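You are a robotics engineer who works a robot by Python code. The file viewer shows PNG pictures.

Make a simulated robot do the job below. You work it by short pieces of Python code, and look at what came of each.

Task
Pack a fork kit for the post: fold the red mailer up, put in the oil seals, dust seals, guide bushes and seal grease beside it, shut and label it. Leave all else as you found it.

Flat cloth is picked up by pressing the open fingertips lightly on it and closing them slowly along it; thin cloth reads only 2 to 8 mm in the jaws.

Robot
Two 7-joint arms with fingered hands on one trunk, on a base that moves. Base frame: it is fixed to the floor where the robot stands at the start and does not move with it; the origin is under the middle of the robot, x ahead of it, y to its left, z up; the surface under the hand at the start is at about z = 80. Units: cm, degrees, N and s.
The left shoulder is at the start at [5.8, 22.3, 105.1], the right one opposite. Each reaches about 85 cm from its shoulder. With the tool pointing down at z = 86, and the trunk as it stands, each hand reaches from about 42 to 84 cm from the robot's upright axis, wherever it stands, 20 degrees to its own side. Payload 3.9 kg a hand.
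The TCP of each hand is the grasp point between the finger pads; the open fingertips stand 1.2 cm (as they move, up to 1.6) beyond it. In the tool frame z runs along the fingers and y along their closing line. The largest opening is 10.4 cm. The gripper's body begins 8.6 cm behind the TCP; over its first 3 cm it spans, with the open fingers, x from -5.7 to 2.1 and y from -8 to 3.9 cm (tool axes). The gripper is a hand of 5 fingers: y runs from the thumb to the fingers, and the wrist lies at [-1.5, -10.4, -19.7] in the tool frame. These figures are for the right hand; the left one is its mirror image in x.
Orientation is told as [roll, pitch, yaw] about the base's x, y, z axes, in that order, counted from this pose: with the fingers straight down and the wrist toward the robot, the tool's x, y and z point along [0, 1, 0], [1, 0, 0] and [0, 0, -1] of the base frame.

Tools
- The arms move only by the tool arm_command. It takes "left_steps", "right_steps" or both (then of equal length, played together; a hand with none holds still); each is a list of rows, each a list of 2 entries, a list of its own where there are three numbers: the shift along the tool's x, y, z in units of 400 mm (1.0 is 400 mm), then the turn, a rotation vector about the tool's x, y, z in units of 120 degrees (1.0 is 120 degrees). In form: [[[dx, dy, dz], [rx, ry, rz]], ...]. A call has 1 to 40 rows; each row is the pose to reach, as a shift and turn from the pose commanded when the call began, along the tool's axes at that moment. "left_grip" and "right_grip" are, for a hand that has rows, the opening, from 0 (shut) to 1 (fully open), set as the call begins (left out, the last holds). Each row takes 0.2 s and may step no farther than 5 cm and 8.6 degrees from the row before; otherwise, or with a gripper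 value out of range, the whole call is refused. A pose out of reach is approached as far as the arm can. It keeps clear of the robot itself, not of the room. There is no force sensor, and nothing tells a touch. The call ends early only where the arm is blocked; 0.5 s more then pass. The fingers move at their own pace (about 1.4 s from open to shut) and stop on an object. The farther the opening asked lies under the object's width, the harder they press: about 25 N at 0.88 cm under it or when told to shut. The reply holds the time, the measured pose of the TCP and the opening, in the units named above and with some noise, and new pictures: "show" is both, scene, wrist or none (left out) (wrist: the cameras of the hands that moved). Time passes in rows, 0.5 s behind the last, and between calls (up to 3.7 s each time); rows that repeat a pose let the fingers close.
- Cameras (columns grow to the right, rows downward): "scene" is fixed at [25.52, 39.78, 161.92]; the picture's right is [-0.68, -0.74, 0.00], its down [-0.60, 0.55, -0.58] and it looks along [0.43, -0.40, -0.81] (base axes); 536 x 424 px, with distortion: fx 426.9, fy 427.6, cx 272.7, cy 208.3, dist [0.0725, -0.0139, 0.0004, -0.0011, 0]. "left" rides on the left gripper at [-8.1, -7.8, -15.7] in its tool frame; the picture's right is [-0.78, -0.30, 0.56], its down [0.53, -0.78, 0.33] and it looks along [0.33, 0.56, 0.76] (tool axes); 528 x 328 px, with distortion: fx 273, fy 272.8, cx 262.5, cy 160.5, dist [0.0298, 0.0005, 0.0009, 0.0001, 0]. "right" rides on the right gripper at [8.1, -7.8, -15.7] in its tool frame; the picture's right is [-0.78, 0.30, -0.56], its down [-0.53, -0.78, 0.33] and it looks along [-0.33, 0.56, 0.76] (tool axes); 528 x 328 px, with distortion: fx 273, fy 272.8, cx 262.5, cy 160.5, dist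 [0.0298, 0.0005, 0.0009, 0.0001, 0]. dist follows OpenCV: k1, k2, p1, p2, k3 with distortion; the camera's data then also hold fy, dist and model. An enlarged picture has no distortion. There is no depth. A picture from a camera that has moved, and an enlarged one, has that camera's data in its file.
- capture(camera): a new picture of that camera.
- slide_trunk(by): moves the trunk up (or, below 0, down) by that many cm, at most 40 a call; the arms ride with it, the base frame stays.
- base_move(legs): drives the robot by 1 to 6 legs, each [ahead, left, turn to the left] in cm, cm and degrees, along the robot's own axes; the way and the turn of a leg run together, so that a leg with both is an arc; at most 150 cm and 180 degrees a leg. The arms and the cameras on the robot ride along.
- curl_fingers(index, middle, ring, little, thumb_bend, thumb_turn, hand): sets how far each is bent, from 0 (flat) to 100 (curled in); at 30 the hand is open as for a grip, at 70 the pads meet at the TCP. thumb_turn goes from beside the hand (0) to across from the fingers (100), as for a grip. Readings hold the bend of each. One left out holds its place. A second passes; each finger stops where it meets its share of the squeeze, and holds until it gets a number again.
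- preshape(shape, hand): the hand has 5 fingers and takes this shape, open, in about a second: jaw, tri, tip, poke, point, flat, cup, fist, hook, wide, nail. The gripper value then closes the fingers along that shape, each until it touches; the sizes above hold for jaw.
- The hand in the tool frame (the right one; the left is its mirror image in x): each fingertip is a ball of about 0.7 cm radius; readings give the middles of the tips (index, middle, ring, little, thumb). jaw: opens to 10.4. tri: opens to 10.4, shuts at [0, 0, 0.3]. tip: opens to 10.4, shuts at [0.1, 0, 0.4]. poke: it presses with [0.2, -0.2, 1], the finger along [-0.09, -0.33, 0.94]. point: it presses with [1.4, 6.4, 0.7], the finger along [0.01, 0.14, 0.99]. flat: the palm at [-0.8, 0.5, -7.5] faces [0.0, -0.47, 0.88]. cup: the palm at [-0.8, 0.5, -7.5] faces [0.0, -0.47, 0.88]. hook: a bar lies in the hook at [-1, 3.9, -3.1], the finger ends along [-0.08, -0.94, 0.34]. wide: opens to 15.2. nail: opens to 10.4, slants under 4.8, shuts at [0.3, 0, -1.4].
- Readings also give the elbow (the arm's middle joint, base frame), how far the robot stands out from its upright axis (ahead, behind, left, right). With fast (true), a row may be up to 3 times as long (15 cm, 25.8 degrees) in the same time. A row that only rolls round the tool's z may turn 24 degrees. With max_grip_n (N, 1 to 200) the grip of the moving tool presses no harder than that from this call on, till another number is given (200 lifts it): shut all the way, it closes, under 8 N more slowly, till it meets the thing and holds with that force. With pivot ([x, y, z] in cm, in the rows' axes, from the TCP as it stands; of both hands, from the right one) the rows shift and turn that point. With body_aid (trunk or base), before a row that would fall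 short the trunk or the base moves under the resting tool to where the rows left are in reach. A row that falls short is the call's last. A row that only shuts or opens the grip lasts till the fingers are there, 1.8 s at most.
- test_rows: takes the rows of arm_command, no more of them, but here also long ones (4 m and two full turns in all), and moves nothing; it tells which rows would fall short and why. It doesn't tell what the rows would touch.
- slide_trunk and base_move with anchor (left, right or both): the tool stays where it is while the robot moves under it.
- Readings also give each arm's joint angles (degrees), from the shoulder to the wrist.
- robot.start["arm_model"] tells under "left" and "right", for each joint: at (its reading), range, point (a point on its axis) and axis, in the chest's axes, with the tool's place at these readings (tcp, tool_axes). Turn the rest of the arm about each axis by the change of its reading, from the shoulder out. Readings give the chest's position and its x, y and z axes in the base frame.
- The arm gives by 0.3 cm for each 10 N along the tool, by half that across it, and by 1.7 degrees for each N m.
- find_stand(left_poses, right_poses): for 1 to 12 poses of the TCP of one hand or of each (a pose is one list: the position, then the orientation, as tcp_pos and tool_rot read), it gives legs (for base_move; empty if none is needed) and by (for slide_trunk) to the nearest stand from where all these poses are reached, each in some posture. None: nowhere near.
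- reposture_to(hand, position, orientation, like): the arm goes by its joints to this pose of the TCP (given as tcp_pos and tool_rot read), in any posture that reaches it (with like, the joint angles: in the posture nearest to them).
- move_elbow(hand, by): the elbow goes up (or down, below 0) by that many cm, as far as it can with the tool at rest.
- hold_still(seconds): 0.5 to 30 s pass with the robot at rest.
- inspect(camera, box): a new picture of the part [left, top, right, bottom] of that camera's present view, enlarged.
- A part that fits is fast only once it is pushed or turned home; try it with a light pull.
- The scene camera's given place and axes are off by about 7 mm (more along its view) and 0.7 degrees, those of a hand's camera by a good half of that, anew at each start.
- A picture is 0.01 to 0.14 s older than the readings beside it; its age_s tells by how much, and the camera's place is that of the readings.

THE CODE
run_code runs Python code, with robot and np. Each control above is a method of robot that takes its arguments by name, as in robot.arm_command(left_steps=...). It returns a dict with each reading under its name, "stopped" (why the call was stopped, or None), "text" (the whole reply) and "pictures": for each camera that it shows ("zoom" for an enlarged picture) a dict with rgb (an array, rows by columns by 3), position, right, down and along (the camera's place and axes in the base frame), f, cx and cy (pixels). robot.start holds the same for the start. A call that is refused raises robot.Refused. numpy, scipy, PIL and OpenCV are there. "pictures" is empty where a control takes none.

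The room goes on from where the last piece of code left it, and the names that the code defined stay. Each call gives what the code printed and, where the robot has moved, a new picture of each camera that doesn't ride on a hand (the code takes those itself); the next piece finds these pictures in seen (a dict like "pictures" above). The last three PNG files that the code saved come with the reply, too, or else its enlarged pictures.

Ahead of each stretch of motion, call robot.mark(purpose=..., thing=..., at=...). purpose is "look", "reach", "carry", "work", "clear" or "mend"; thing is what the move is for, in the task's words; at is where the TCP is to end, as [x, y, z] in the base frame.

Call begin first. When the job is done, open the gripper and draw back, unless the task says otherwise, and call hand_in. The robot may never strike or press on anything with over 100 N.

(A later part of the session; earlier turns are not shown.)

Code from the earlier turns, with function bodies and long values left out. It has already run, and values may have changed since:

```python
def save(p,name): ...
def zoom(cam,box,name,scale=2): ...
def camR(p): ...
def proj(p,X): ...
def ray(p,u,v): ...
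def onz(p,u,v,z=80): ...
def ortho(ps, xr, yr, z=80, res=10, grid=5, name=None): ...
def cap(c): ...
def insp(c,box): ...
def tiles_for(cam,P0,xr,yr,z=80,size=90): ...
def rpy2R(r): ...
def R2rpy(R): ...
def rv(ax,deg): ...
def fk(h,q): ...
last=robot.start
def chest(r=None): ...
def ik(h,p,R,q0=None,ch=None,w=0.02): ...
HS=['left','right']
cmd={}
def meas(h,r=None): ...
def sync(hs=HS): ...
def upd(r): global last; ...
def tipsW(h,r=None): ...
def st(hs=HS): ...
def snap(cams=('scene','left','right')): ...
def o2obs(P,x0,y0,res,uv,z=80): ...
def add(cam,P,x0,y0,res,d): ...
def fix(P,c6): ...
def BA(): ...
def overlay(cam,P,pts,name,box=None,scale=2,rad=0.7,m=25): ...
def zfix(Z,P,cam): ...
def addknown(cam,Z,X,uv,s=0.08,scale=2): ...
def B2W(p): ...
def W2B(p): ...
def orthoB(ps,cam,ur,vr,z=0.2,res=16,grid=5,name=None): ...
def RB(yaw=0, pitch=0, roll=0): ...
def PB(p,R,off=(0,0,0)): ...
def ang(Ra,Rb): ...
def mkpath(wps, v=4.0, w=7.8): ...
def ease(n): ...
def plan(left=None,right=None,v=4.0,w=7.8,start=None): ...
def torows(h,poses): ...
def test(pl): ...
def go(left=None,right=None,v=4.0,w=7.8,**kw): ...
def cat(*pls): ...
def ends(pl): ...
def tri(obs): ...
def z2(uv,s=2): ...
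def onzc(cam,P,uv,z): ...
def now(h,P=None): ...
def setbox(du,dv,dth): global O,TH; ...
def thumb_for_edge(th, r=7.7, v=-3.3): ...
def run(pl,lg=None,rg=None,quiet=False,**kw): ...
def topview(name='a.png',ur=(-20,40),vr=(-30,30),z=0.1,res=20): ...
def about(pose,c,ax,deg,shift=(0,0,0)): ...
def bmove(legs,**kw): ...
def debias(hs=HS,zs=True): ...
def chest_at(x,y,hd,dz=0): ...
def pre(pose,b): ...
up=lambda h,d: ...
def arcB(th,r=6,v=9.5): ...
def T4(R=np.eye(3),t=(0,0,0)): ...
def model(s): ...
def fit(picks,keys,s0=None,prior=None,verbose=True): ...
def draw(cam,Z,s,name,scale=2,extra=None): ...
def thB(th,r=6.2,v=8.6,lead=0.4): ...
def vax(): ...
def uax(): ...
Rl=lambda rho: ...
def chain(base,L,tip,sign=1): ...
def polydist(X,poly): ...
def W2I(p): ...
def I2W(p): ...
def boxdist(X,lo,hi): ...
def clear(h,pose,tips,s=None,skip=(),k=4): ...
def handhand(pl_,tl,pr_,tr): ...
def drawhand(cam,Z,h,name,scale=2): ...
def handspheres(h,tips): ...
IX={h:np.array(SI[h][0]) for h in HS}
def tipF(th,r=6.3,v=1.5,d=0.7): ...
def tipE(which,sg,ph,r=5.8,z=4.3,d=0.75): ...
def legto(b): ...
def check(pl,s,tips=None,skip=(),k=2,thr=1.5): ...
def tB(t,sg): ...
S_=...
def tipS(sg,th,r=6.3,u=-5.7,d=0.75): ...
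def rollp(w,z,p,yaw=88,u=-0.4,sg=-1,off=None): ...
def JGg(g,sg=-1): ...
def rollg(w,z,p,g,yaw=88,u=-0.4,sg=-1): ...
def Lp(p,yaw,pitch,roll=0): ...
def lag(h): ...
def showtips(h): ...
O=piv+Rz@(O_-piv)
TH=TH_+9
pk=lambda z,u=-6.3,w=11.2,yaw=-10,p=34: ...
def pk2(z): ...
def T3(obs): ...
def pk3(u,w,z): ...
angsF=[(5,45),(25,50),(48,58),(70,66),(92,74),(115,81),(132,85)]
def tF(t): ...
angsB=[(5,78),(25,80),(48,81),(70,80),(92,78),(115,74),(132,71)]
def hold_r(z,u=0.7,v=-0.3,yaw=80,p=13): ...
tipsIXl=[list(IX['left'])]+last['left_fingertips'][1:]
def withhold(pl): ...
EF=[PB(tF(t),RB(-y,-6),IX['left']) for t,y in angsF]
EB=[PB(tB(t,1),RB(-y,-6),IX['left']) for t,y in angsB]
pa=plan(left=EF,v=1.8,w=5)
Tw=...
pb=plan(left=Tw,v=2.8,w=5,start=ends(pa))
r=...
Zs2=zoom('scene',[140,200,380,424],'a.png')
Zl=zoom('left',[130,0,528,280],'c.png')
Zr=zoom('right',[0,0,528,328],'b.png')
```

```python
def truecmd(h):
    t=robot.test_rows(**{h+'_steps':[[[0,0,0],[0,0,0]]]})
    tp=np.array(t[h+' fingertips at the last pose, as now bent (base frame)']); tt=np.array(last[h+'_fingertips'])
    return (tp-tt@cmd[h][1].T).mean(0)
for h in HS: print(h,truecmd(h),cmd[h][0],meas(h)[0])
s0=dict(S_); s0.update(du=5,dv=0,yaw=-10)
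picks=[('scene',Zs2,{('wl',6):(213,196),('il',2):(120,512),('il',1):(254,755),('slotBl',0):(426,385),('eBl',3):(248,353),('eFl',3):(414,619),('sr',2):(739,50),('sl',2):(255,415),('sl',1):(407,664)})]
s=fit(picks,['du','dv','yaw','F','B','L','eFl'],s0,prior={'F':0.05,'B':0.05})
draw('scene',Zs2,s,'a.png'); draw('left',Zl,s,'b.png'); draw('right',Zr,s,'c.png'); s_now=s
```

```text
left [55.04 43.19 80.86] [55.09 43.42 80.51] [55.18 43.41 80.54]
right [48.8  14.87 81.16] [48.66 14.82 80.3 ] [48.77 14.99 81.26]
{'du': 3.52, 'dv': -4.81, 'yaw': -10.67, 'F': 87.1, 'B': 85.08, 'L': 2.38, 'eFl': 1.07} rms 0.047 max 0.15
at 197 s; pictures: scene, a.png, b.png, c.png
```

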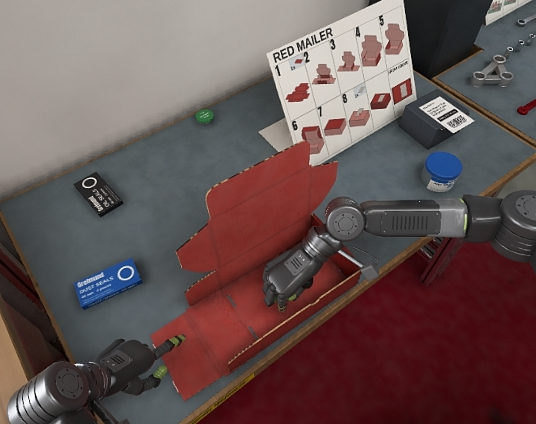

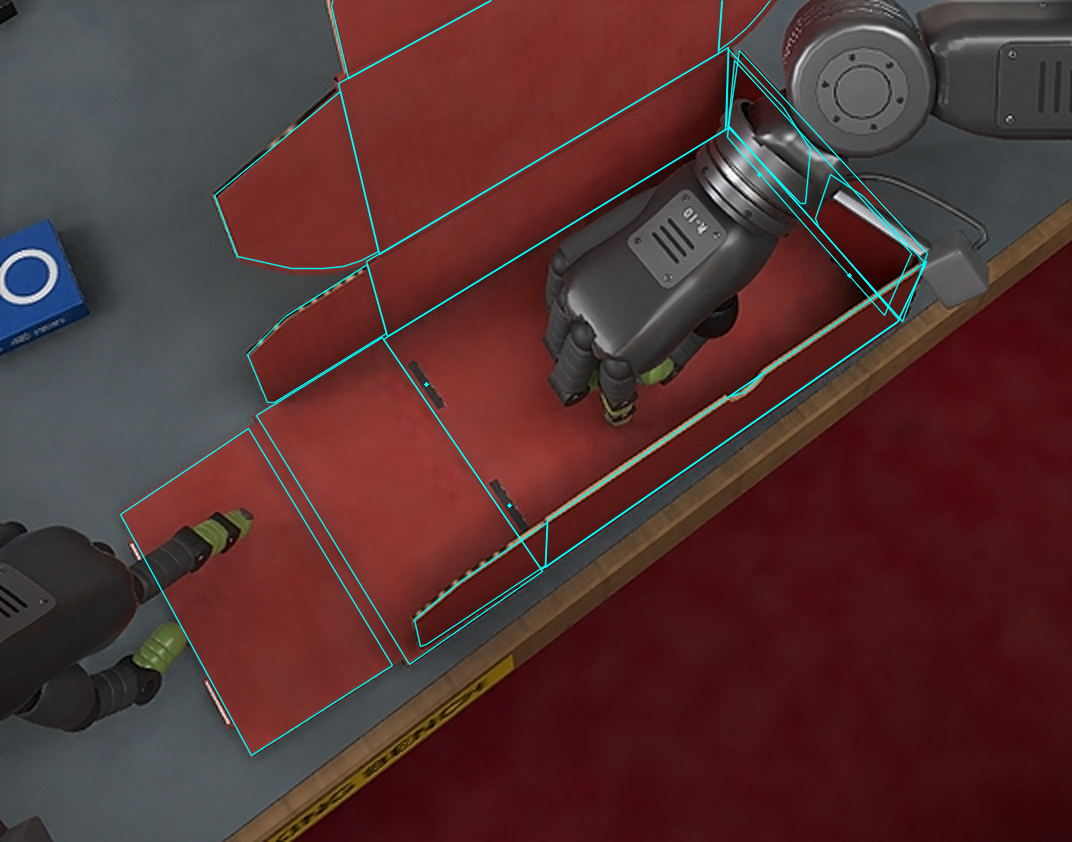

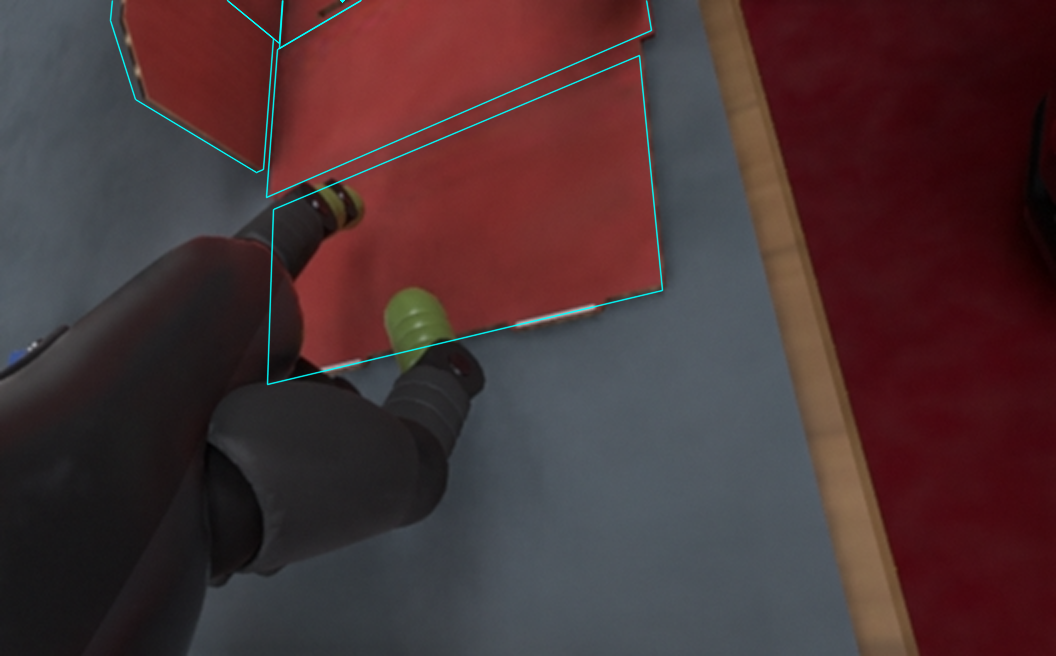

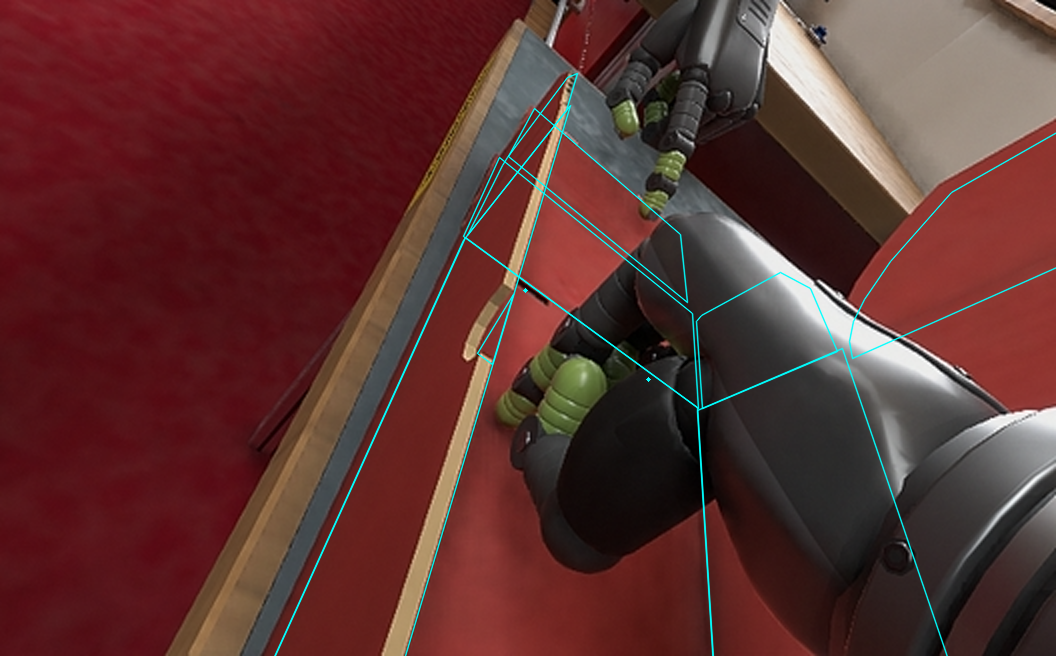

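```python
setbox(s_now['du'],s_now['dv'],s_now['yaw'])
cmd['right']=(meas('right')[0]*0.5+truecmd('right')*0.5,cmd['right'][1])
def edge(vv):
    a=W2I(B2W([0,vv,0])); b=W2I(B2W([1,vv,0])); return round((-17.3-a[0])/(b[0]-a[0]),2)
print([edge(v_) for v_ in (-12,0,12,18)]); showtips('left'); showtips('right')
c0=PB([-6.2,15.6,2.6],RB(-86,-3),IX['left']); c1=PB([-6.9,15.6,2.6],RB(-86,-3),IX['left'])
piv=B2W([0,-9,0])
pull=[about(c1,piv,[0,0,1],a) for a in (5,10,14.5)]
O_,TH_=O.copy(),TH
O=piv+rv([0,0,1],14.5)@(O_-piv); TH=TH_+14.5
print('pred',O,TH,[edge(v_) for v_ in (-12,0,12,18)])
hov=hold_r(2.0,-1.0,0.5,78,12); Opred,THpred=O.copy(),TH
O,TH=O_,TH_
pa=plan(left=[PB([-2.0,18.5,2.8],RB(-78,-3),IX['left']),c0],v=3,w=6)
pb=plan(left=[c1]+pull,v=1.7,w=4,start=ends(pa))
check(pa,S_,tips={'left':tipsIXl},thr=0.8)
p0,R0=cmd['right']; up=(p0+[0,0,1.0],R0)
fr,_=mkpath([up,hov]); n=len(pb['left'])
pa['right']=[up]*len(pa['left']); pb['right']=[fr((i+1)/n) for i in range(n)]
t=test(cat(pa,pb)); print(W2B(hov[0]))
```

```text
box [51.67 10.65 80.  ] -7.349546550103984
[np.float64(-9.18), np.float64(-9.55), np.float64(-9.92), np.float64(-10.1)]
[[2.0, 23.44, 2.09], [0.0, 33.54, 6.15], [1.38, 34.36, 6.7], [2.46, 34.84, 7.19], [-1.59, 28.65, 3.25]] open 4.98
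[[-3.65, 4.07, 1.03], [-2.42, 2.5, 5.72], [-0.91, 2.03, 6.52], [0.26, 1.82, 7.03], [-4.01, 2.69, 5.25]] open 0.0
pred [49.4  10.65 80.  ] 7.150453449896016 [np.float64(-10.18), np.float64(-7.47), np.float64(-4.76), np.float64(-3.4)]
every row is in reach
left fingertips at the last pose, as now bent (base frame): [[40.2, 25.3, 82.8], [40.5, 35.7, 86.5], [42.0, 36.2, 87.1], [43.0, 36.4, 87.6], [37.9, 31.2, 83.8]]
right fingertips at the last pose, as now bent (base frame): [[48.4, 11.0, 82.0], [49.3, 9.3, 86.8], [50.9, 8.7, 87.5], [52.1, 8.4, 88.1], [47.9, 9.7, 86.3]]
[-3.12 -0.22  2.35]
at 197 s; pictures: scene
```

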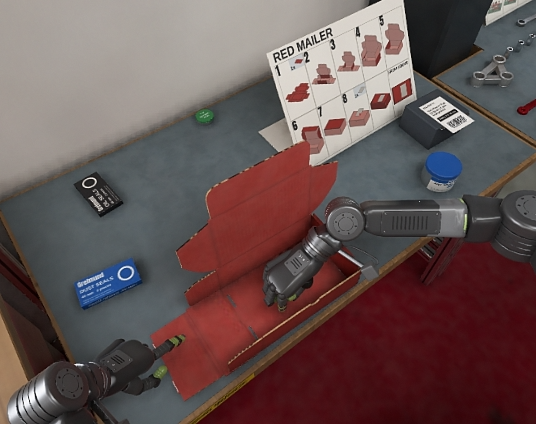

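```python
robot.mark(purpose='mend',thing='red mailer: draw its left end back over the bench edge',at=pull[-1][0].round(1).tolist())
r=run(cat(pa,pb))
Zs2=zoom('scene',[140,160,400,424],'a.png'); Zl=zoom('left',[130,0,528,280],'c.png')
```

```text
left [39.76 35.   80.98] [  0.4   3.  -79.8] err [-0.01 -0.05  0.31] open 4.99 q [ 53.  45. -32. 104.  83. -89. -37.]
right [48.56 10.76 82.38] [  0.  -12.5  84.8] err [ 0.01 -0.07  0.03] open 0.0 q [ 90.  31. -85.  75. 122. -55. -57.]
at 200 s; pictures: scene, a.png, c.png
```

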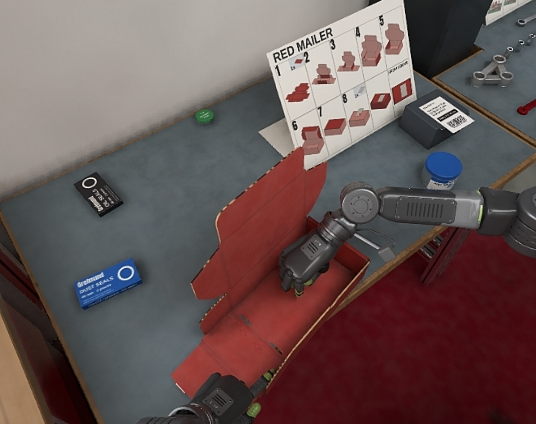

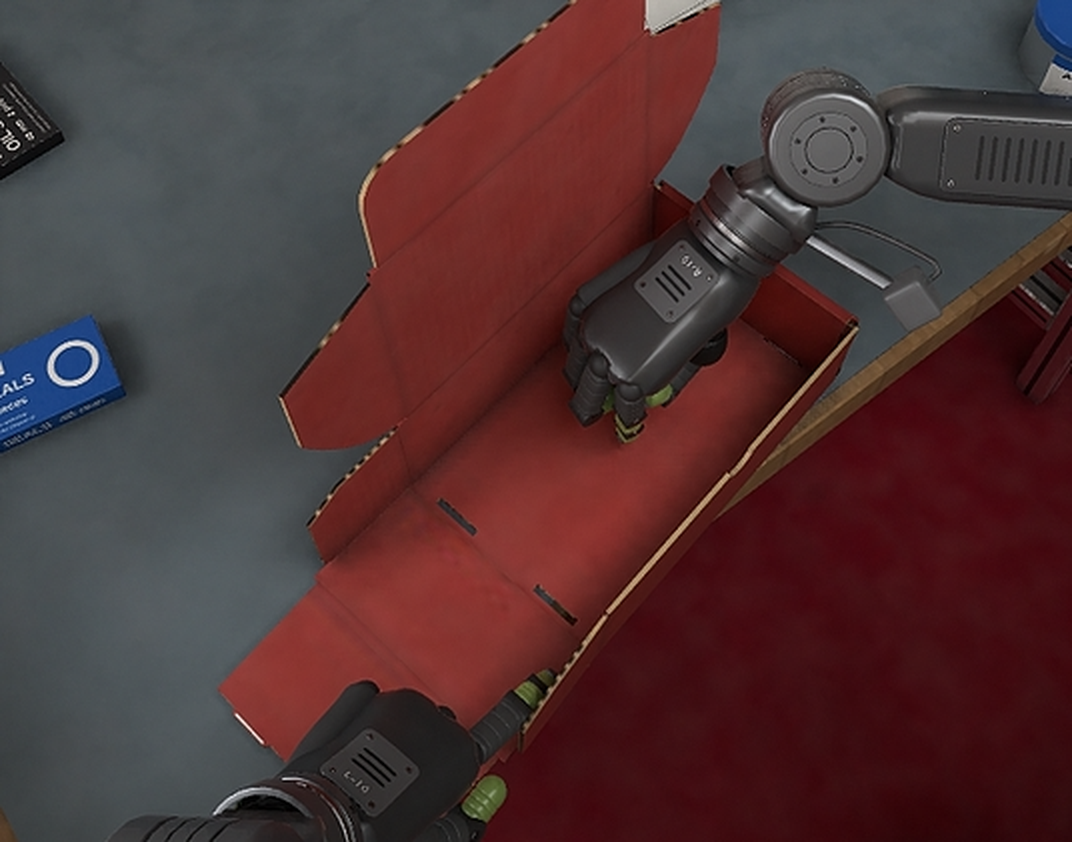

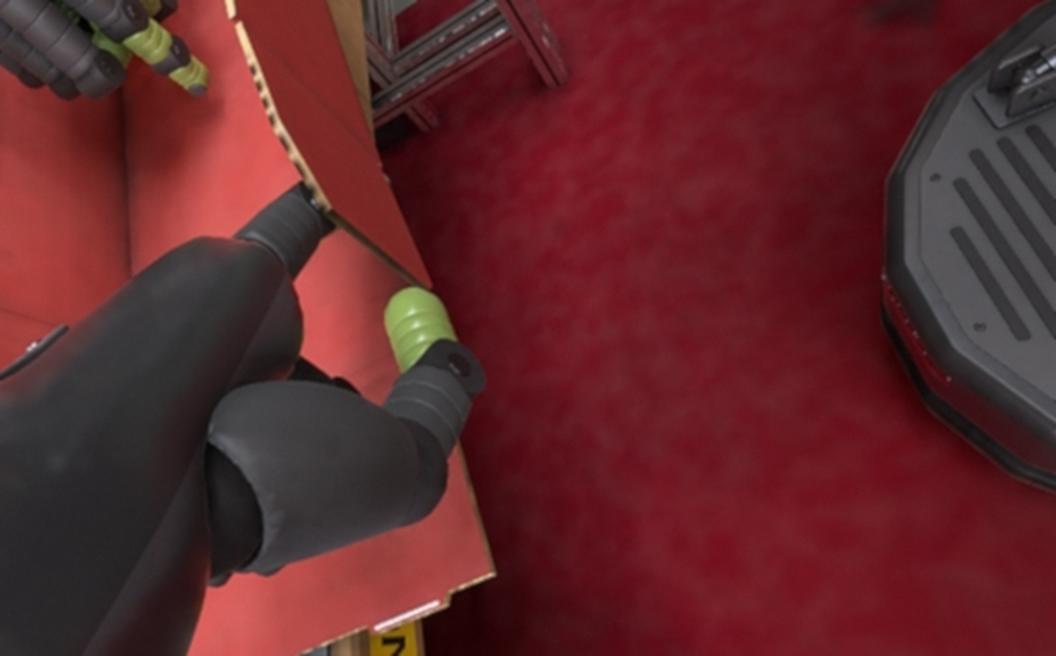

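```python
O,TH=Opred.copy(),THpred
s0=dict(S_)
picks=[('scene',Zs2,{('wl',6):(279,399),('il',2):(218,690),('slotBl',0):(457,516),('slotFl',0):(556,605),('eBl',3):(308,526),('eFl',3):(524,735),('sr',2):(662,181),('sl',2):(316,578),('F',3):(855,328),('sr',1):(859,325)}),
('left',Zl,{('il',1):(495,574)})]
s=fit(picks,['du','dv','yaw','F','B','L','eFl'],s0,prior={'F':0.05,'B':0.05})
draw('scene',Zs2,s,'a.png'); draw('left',Zl,s,'b.png'); s_now=s
setbox(s_now['du'],s_now['dv'],s_now['yaw'])
print([edge(v_) for v_ in (-12,0,12,18)]); showtips('left'); showtips('right')
debias(['left'])
EF=[PB(tF(t),RB(-y,-6),IX['left']) for t,y in angsF]
EB=[PB(tB(t,1),RB(-y,-6),IX['left']) for t,y in angsB]
Tw=[PB([-2,17.5,2.8],RB(-82,-3),IX['left']),PB([4.5,20.9,2.9],RB(-76,-2),IX['left']),PB([9.4,20.7,2.6],RB(-76,-3),IX['left']),PB([10.0,17.9,2.1],RB(-77,-5),IX['left'])]
pa=plan(left=Tw,right=[hold_r(2.0,0.3,0),hold_r(0.9),hold_r(0.0,0.7,-0.15)],v=2.8,w=5); check(pa,S_,tips={'left':tipsIXl},thr=0.8,skip={('base','index3'),('table','index3'),('base','index2'),('table','index2')})
pb=plan(left=EB,v=1.7,w=5,start=ends(pa))
t=test(cat(pa,pb) if False else {'left':pa['left']+pb['left']}); t=test({'right':pa['right']})
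```

```text
{'du': -0.44, 'dv': -0.37, 'yaw': -1.72, 'F': 88.61, 'B': 84.47, 'L': 2.98, 'eFl': -5.56} rms 0.088 max 0.3
box [49.01 10.23 80.  ] 5.434951721791166
[np.float64(-9.41), np.float64(-7.07), np.float64(-4.73), np.float64(-3.57)]
[[-7.3, 15.72, 2.99], [-6.05, 26.09, 6.58], [-4.48, 26.46, 7.13], [-3.32, 26.59, 7.62], [-9.06, 21.83, 3.81]] open 4.99
[[-0.68, 0.71, 2.11], [0.32, -0.97, 6.86], [1.71, -1.72, 7.67], [2.82, -2.15, 8.19], [-1.21, -0.49, 6.39]] open 0.0
debias left [-0.02 -0.12  0.29]
every row is in reach
left fingertips at the last pose, as now bent (base frame): [[50.8, 18.9, 81.8], [48.8, 29.0, 86.0], [50.1, 29.8, 86.5], [51.1, 30.2, 87.0], [47.2, 24.1, 83.1]]
every row is in reach
right fingertips at the last pose, as now bent (base frame): [[49.6, 10.0, 80.0], [50.7, 8.4, 84.8], [52.3, 7.8, 85.5], [53.4, 7.4, 86.1], [49.2, 8.7, 84.2]]
at 200 s; pictures: scene, a.png, b.png
```

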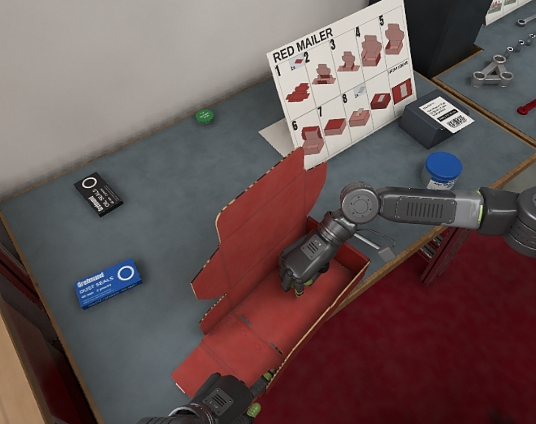

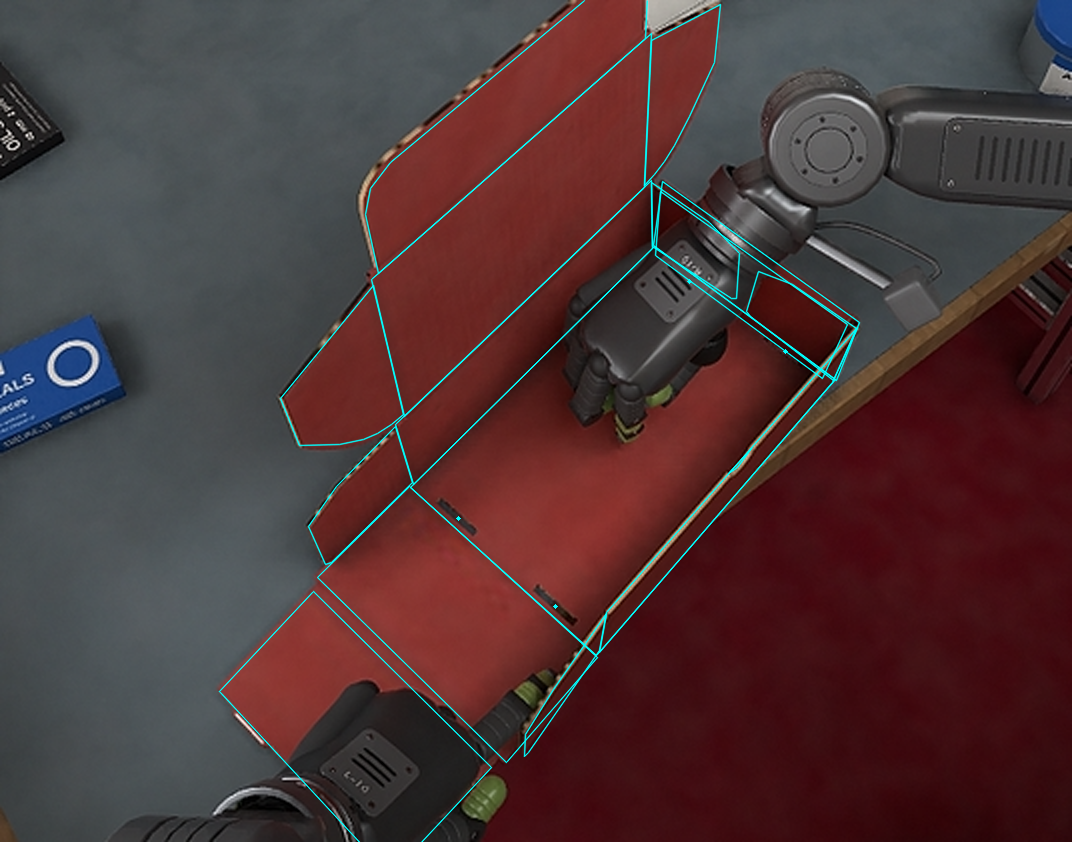

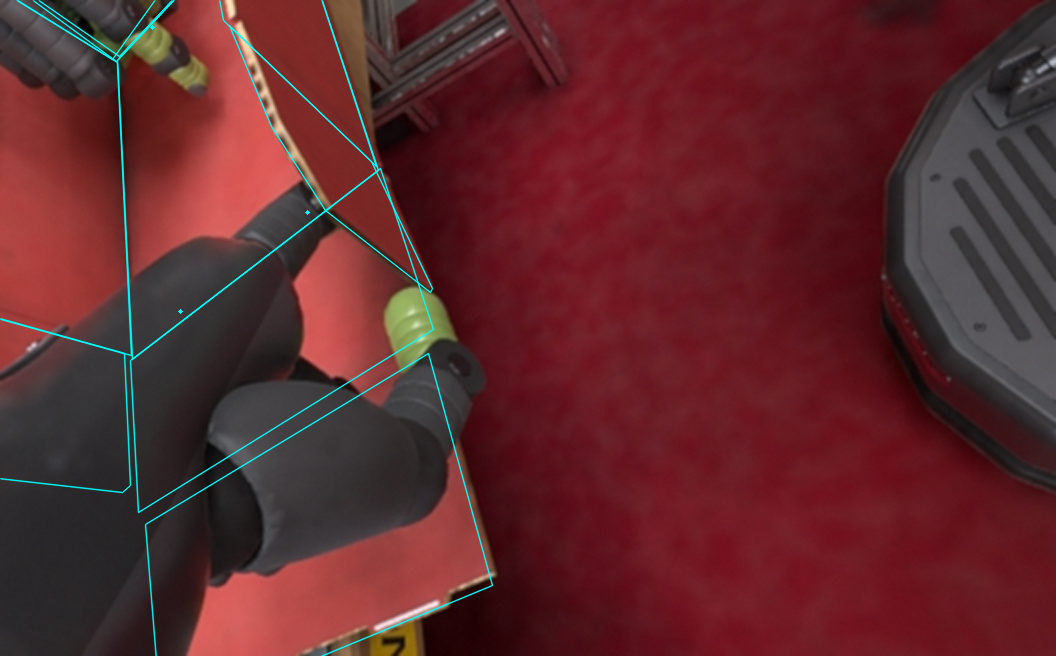

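```python
robot.mark(purpose='reach',thing='red mailer: left back ear',at=Tw[-1][0].round(1).tolist())
r=run(pa)
HOLD=cmd['right']; ov=meas('right')[0][2]-truecmd('right')[2]; print('overdrive',ov)
if ov>0.75 and not r.get('stopped'):
    robot.mark(purpose='work',thing='red mailer: left back ear',at=EB[-1][0].round(1).tolist())
    pb['left']+=[pb['left'][-1]]
    r=run(pb); showtips('left')
Zs2=zoom('scene',[150,200,380,424],'a.png'); Zl=zoom('left',[60,0,460,280],'c.png'); Zr=zoom('right',[150,0,528,250],'b.png')
```

```text
left [55.09 38.5  80.47] [  0.4   5.  -72.3] err [-0.09 -0.15 -0.04] open 4.96 q [ 72.  30. -37.  60.  75. -89. -54.]
right [49.76  9.91 81.3 ] [  0.2 -13.7  85.2] err [-0.17 -0.04  0.95] open 0.0 q [ 88.  30. -84.  69. 125. -57. -63.]
overdrive 1.0195142800740484
left [47.92 28.43 80.53] [  0.3   6.  -66.3] err [-0.23  0.01  0.15] open 4.67 q [ 64.  30. -40.  88.  68. -87. -25.]
[[1.83, 8.47, 1.72], [1.4, 18.68, 6.15], [2.84, 19.37, 6.71], [3.96, 19.75, 7.2], [-0.59, 13.97, 3.18]] open 4.67
at 206 s; pictures: scene, a.png, c.png, b.png
```

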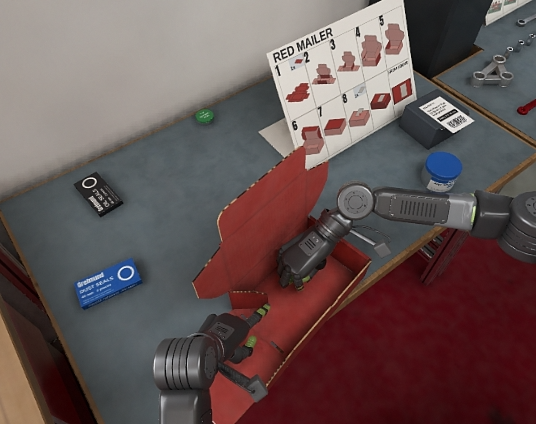

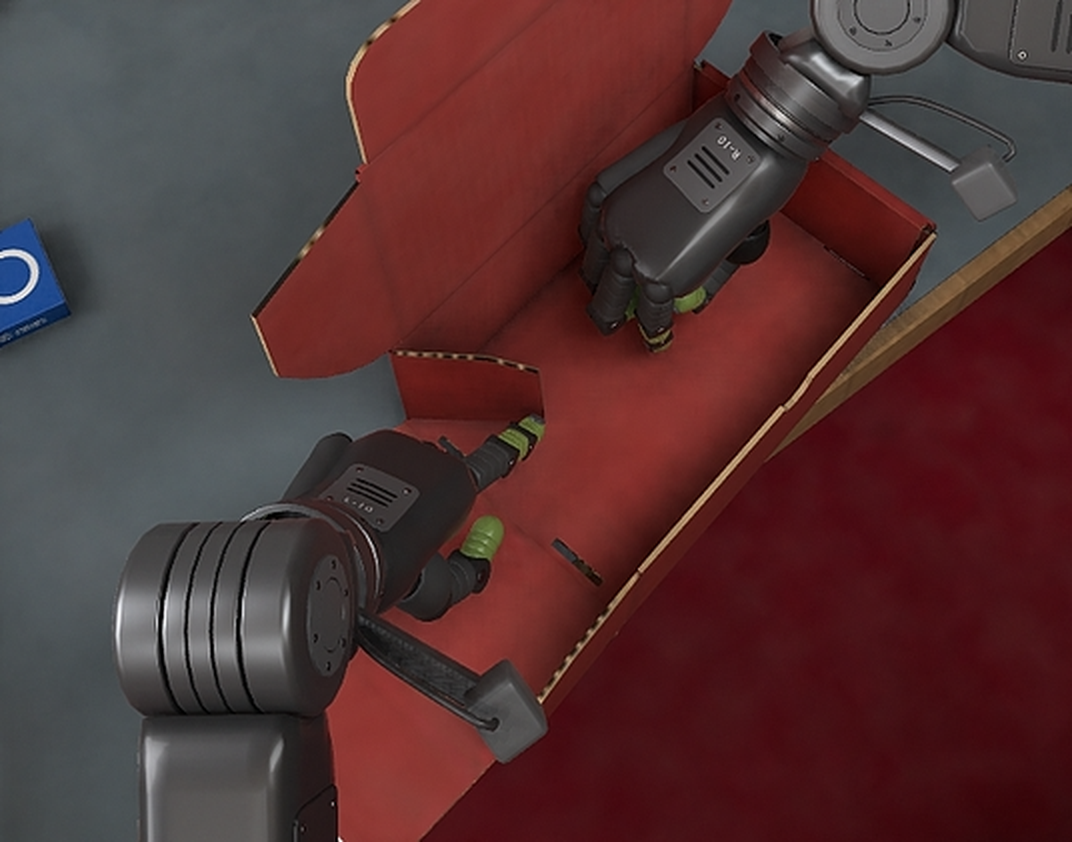

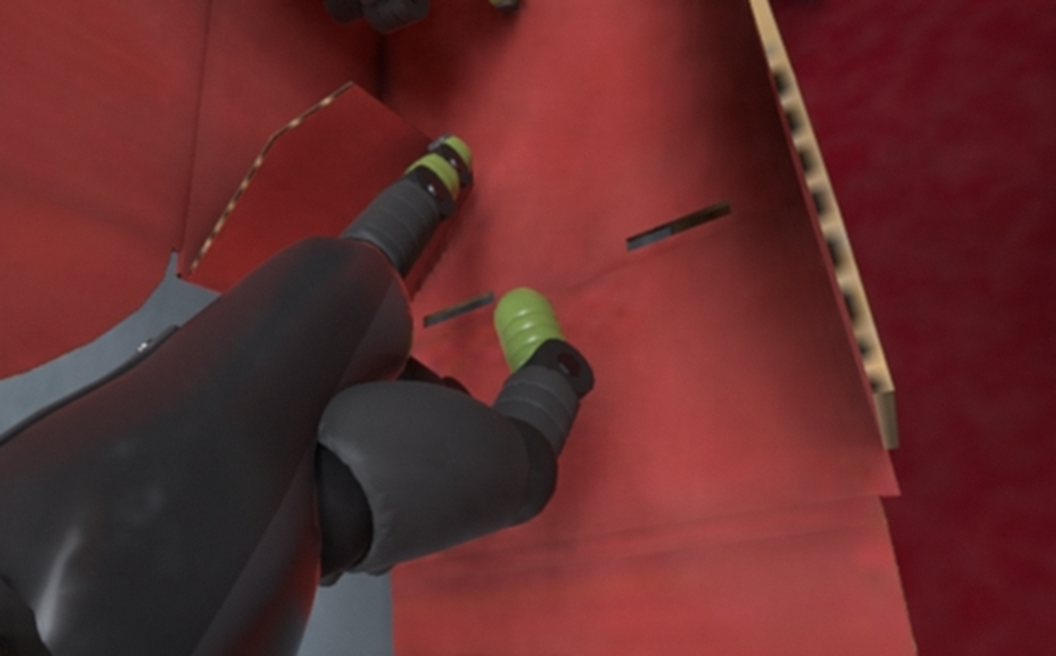

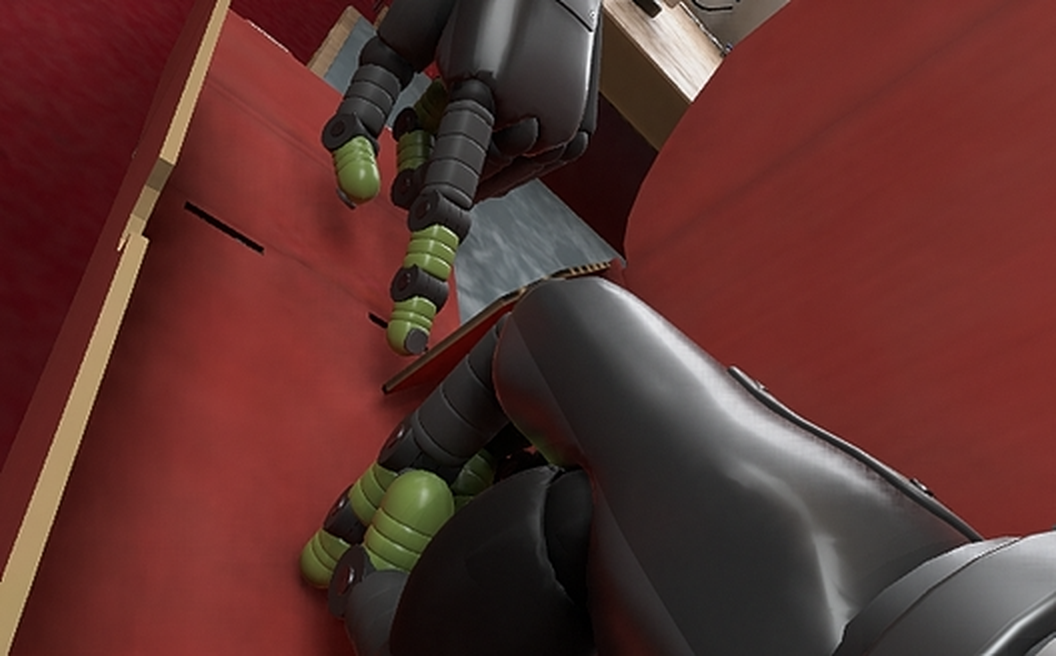

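```python
Tw=[PB([2.2,11,2.0],RB(-72,-5),IX['left']),PB([1.0,15.8,2.8],RB(-68,-3),IX['left']),PB([-4.5,21.3,2.9],RB(-58,-3),IX['left']),PB([-9.7,21.0,2.6],RB(-50,-4),IX['left']),PB([-10.3,17.6,2.1],RB(-45,-6),IX['left'])]
pa=plan(left=Tw,v=3.0,w=6); check(pa,dict(S_,eBl=98),tips={'left':tipsIXl},thr=0.8)
pb=plan(left=EF,v=1.8,w=5,start=ends(pa)); t=test(cat(pa,pb))
if 'every row' in t['text']:
    robot.mark(purpose='reach',thing='red mailer: left front ear',at=Tw[-1][0].round(1).tolist())
    r=run(pa)
Zs2=zoom('scene',[150,200,380,424],'a.png'); Zl=zoom('left',[60,0,460,280],'c.png'); Zr=zoom('right',[150,0,528,250],'b.png')
```

```text
0 [('l', {'eBl:index2': -0.9})]
every row is in reach
left fingertips at the last pose, as now bent (base frame): [[44.0, 17.6, 82.8], [45.2, 28.7, 86.2], [46.7, 29.2, 86.7], [47.7, 29.3, 87.2], [42.5, 24.4, 83.2]]
left [30.   34.2  80.44] [  0.3   5.9 -40.3] err [-0.18  0.33 -0.24] open 4.98 q [ 38.  54. -28. 137.  60. -87.  19.]
at 209 s; pictures: scene, a.png, c.png, b.png
```

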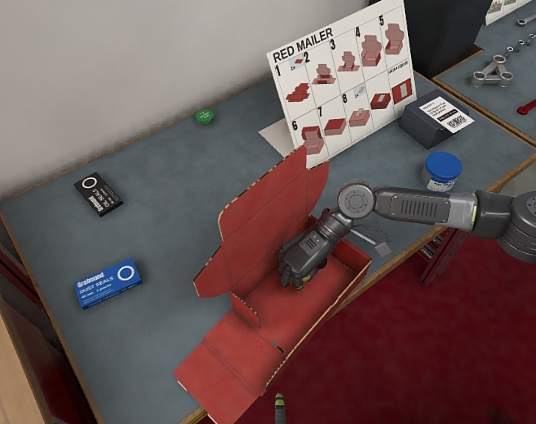

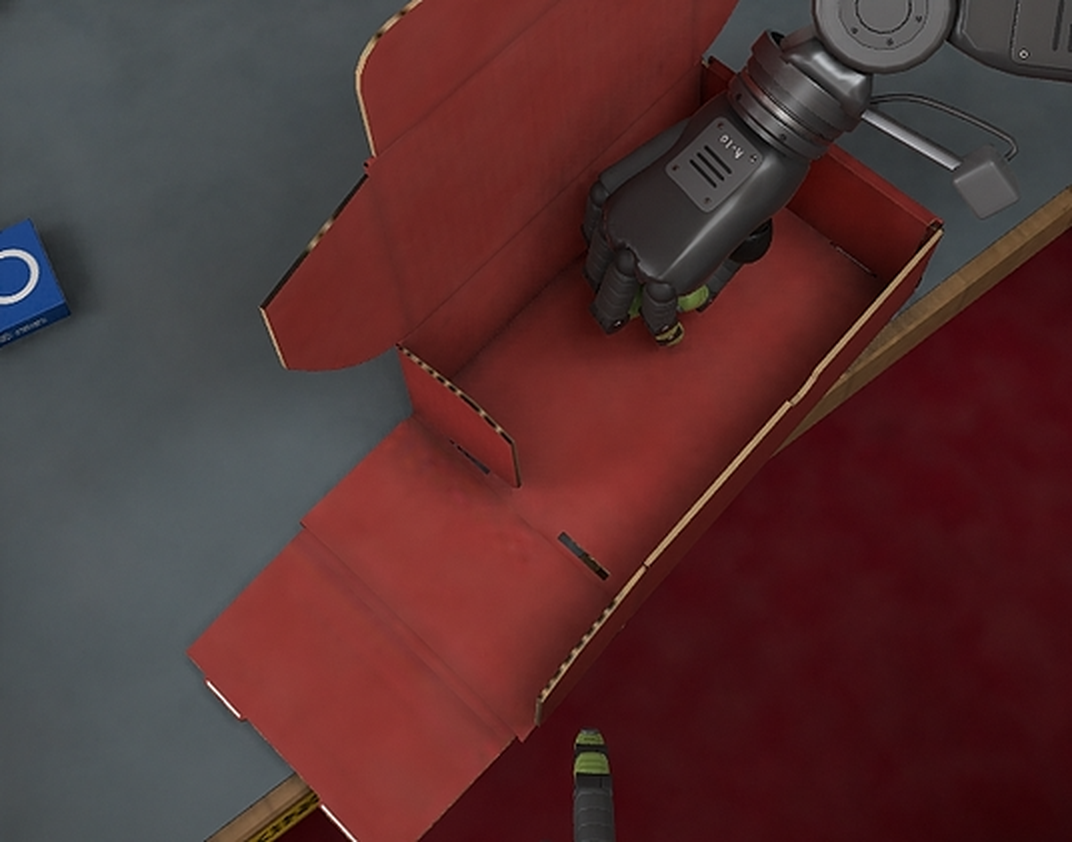

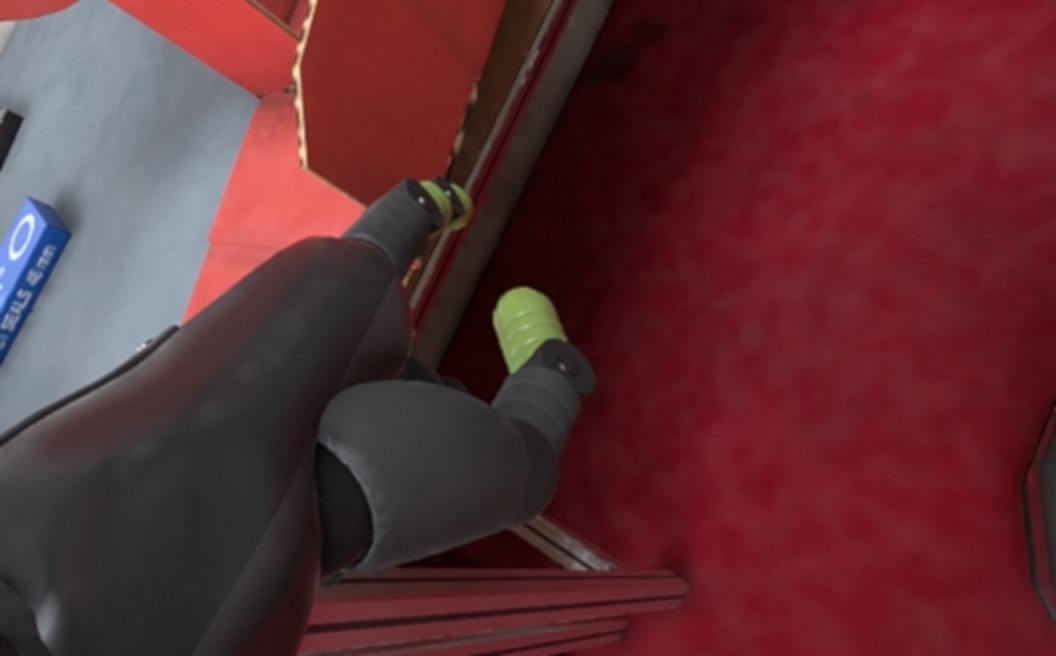

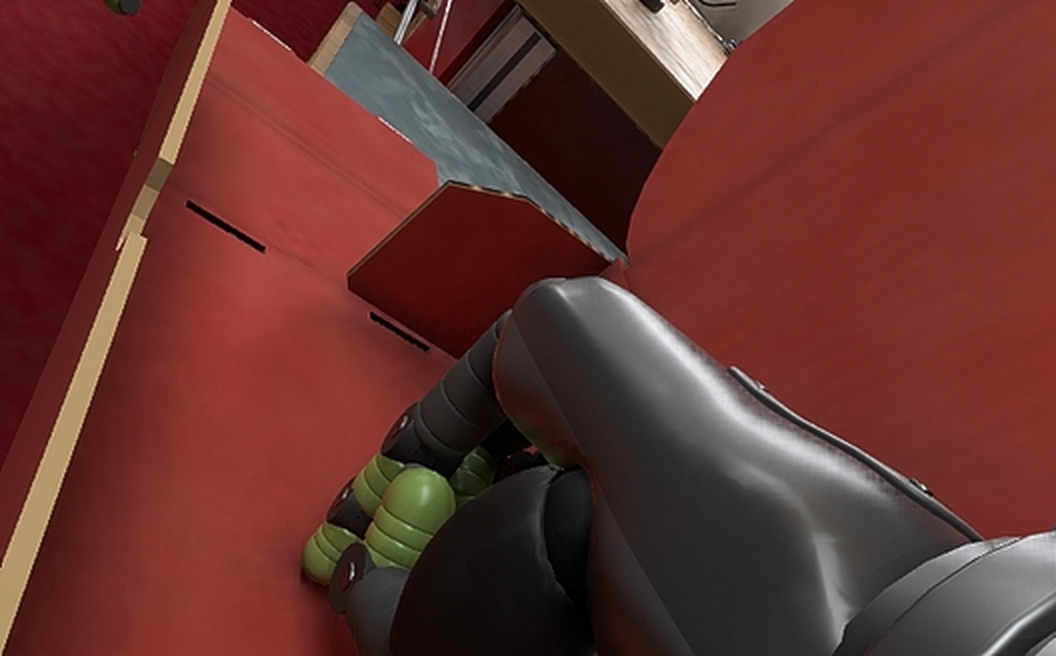

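```python
s0=dict(S_,eBl=93,eFl=0)
picks=[('scene',Zs2,{('wl',6):(260,308),('il',2):(188,655),('slotFl',0):(583,556),('eBl',3):(513,441),('eBl',1):(519,486),('eFl',3):(539,701),('sr',2):(708,58),('sl',2):(300,524),('sl',1):(524,741),('F',3):(940,230),('sr',1):(944,226)}),
('right',Zr,{('eBl',3):(449,181),('eBl',1):(349,287),('slotFl',0):(226,227),('slotBl',0):(400,332)})]
s=fit(picks,['du','dv','yaw','F','B','L','eFl','eBl'],s0,prior={'F':0.03,'B':0.03})
draw('scene',Zs2,s,'a.png'); draw('right',Zr,s,'b.png'); s_now=s
showtips('right'); print(last['right_fingertips'][0],last['right_bend'],meas('right')[0]-truecmd('right'))
```

```text
{'du': -0.08, 'dv': -0.4, 'yaw': -0.25, 'F': 88.52, 'B': 86.58, 'L': -0.94, 'eFl': -1.77, 'eBl': 94.98} rms 0.064 max 0.13
[[0.14, -1.0, 1.26], [1.38, -1.96, 5.67], [2.77, -2.7, 6.47], [3.89, -3.13, 6.98], [-0.15, -1.48, 5.21]] open 0.0
[0.38, -0.7, -0.2] [74.0, 93.0, 95.0, 96.0, 100.0, 100.0] [-0.23  0.07  0.95]
at 209 s; pictures: scene, a.png, b.png
```

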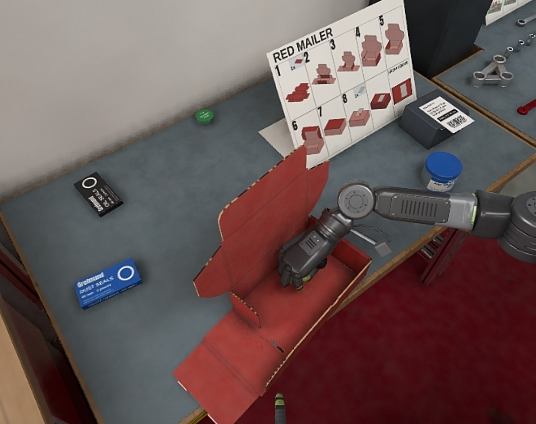

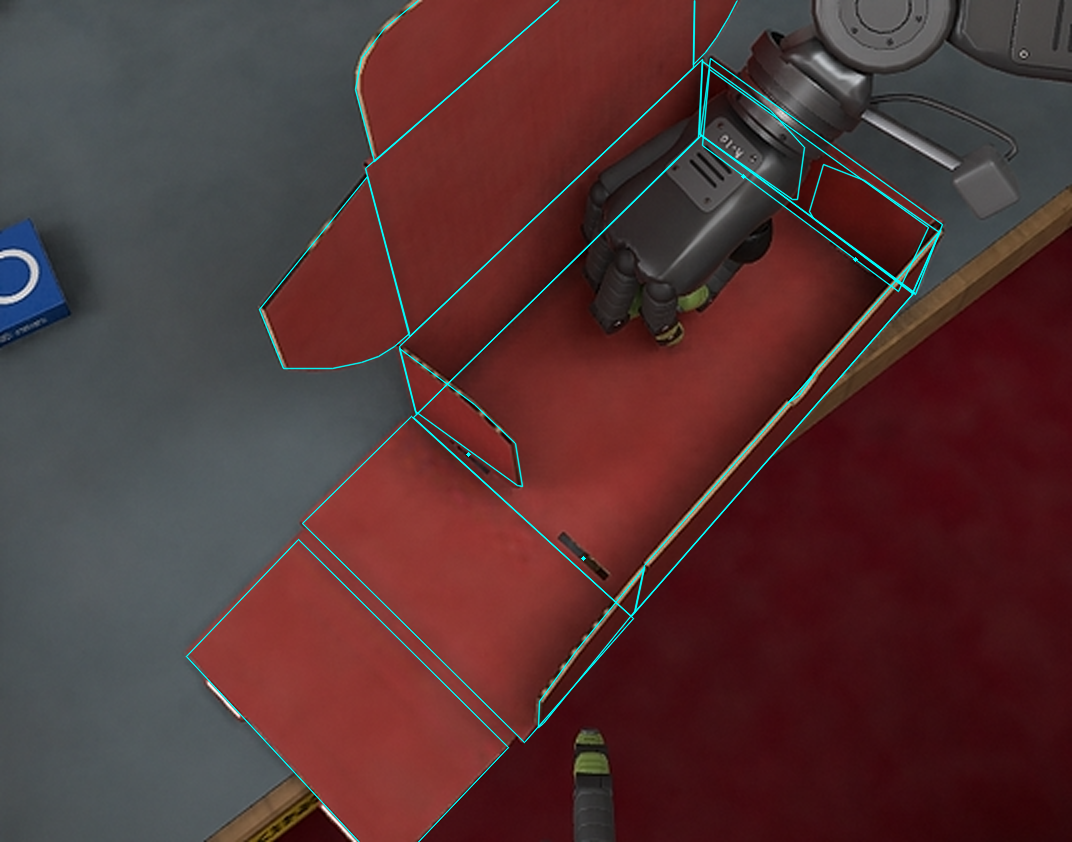

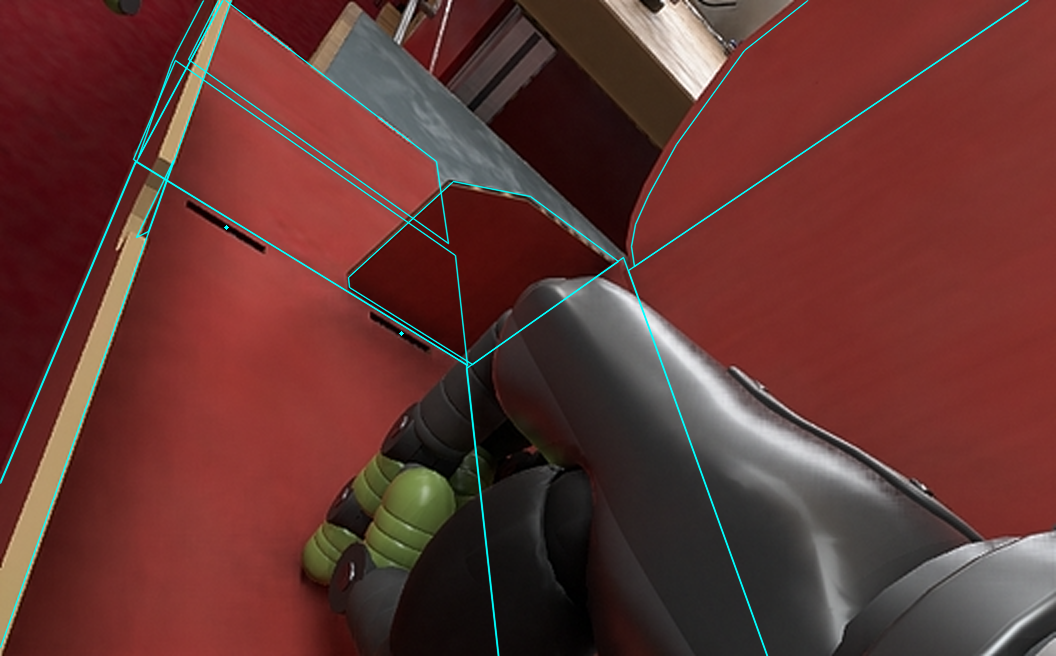

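```python
setbox(s_now['du'],s_now['dv'],s_now['yaw'])
for k in ['F','B','L','eBl']: S_[k]=s_now[k]
debias(['left'])
EF=[PB(tF(t),RB(-y,-6),IX['left']) for t,y in angsF]
pa=plan(left=EF,v=1.8,w=5); pa['left']+=[pa['left'][-1]]
tipR=tipsW('right')[0]-[0,0,0.95]
H2=about(HOLD,tipR,HOLD[1][:,0],-3.5,shift=-vax()*0.2)
print(R2rpy(H2[1]),clear('right',(H2[0]+[0,0,0.95],H2[1]),last['right_fingertips'],S_,skip={('base','index3'),('table','index3'),('base','index2'),('table','index2')},k=3))
fr,_=mkpath([HOLD,H2]); pa['right']=[fr(min(1,(i+1)/2)) for i in range(len(pa['left']))]
Aw=[PB([-2.2,10.8,2.3],RB(-83,-5),IX['left']),PB([-2.8,14.8,3.2],RB(-70,0),IX['left']),PB([-6,17.6,3.8],RB(-50,10),IX['left']),PB([-9.9,18.2,2.3],RB(-32,26),IX['left']),PB([-9.9,18.3,-1.3],RB(-25,35),IX['left']),PB([-5.9,18.3,-1.5],RB(-25,35),IX['left'])]
pb=plan(left=Aw,v=2.8,w=6.5,start=ends(pa)); check(pb,dict(S_,eFl=95),tips={'left':tipsIXl},thr=0.8)
angs=[(5,25,34),(25,30,30),(47,37,22),(70,45,14),(90,50,8)]
Sw=[PB(tipS(1,t),RB(-y,p),IX['left']) for t,y,p in angs]
pc=plan(left=Sw,v=1.1,w=4,start=ends(pb))
t=test({'left':pa['left']+pb['left']}); t2=test({'left':pb['left'][2::3]+pc['left']})
```

```text
box [48.97  9.83 80.  ] 5.18942469091113
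debias left [-0.17  0.31 -0.2 ]
[ -0.   -16.5   85.43] {'L:palm': 1.5, 'B:palm': 1.6, 'ir:flange': 1.7}
0 [('l', {'eFl:index2': -0.8})]
1 [('l', {'eFl:index3': 0.0})]
12 [('l', {'sl:index3': 0.7})]
13 [('l', {'sl:index2': 0.5})]
every row is in reach
left fingertips at the last pose, as now bent (base frame): [[41.3, 27.2, 78.7], [32.5, 32.9, 75.2], [32.5, 34.5, 75.4], [32.6, 35.6, 75.9], [35.8, 28.0, 75.5]]
every row is in reach
left fingertips at the last pose, as now bent (base frame): [[41.9, 21.7, 86.6], [35.9, 30.9, 88.2], [36.8, 32.2, 88.7], [37.5, 33.0, 89.2], [36.6, 25.4, 86.3]]
at 209 s; pictures: scene
```

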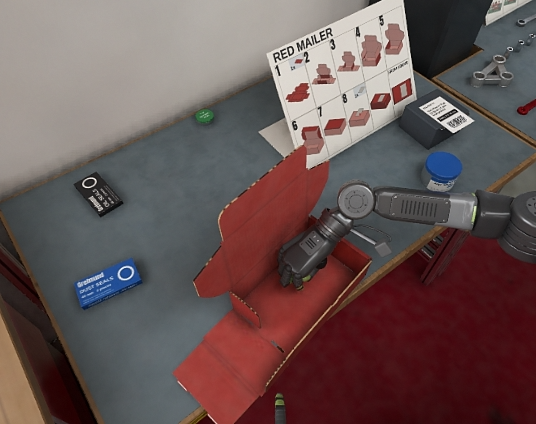

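```python
robot.mark(purpose='work',thing='red mailer: left front ear',at=EF[-1][0].round(1).tolist())
r=run(pa); showtips('left'); HOLD=cmd['right']
Za=zoom('scene',[200,260,340,400],'b.png')
if not r.get('stopped') and np.abs(lag('left')).max()<0.6:
    robot.mark(purpose='reach',thing='red mailer: under the left side wall',at=Aw[-1][0].round(1).tolist())
    pb['left']=[pa['left'][-1]]*2+pb['left']
    r=run(pb); showtips('left')
Zs2=zoom('scene',[150,200,380,424],'a.png'); Zr=zoom('right',[150,0,528,250],'c.png')
showtips('right'); print(last['right_fingertips'][0],meas('right')[0]-truecmd('right'))
```

```text
left [44.48 27.5  80.52] [  0.2   6.  -80.3] err [-0.03 -0.43 -0.06] open 4.66 q [ 63.  31. -41.  92.  75. -90. -34.]
right [49.91  9.73 81.23] [  0.3 -17.   85.2] err [-0.03 -0.02  0.84] open 0.0 q [ 86.  30. -82.  68. 127. -57. -66.]
[[-3.48, 8.59, 1.39], [-2.01, 18.27, 6.13], [-0.44, 18.61, 6.7], [0.73, 18.71, 7.18], [-5.07, 14.18, 3.17]] open 4.66
left [35.68 30.81 70.95] [  0.1 -35.2 -20.6] err [-0.01  0.08 -0.02] open 4.99 q [ -9.  27. -14. 128.   3. -31.  18.]
[[-6.06, 18.19, -1.55], [-14.41, 24.57, -4.96], [-14.19, 26.23, -4.68], [-13.98, 27.44, -4.32], [-11.52, 19.43, -4.65]] open 4.99
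[[0.98, 0.56, 1.04], [1.62, -1.93, 5.52], [3.01, -2.72, 6.29], [4.12, -3.18, 6.78], [0.1, -1.43, 5.07]] open 0.0
[0.06, 0.53, 0.3] [-0.01  0.18  0.88]
at 216 s; pictures: scene, b.png, a.png, c.png
```

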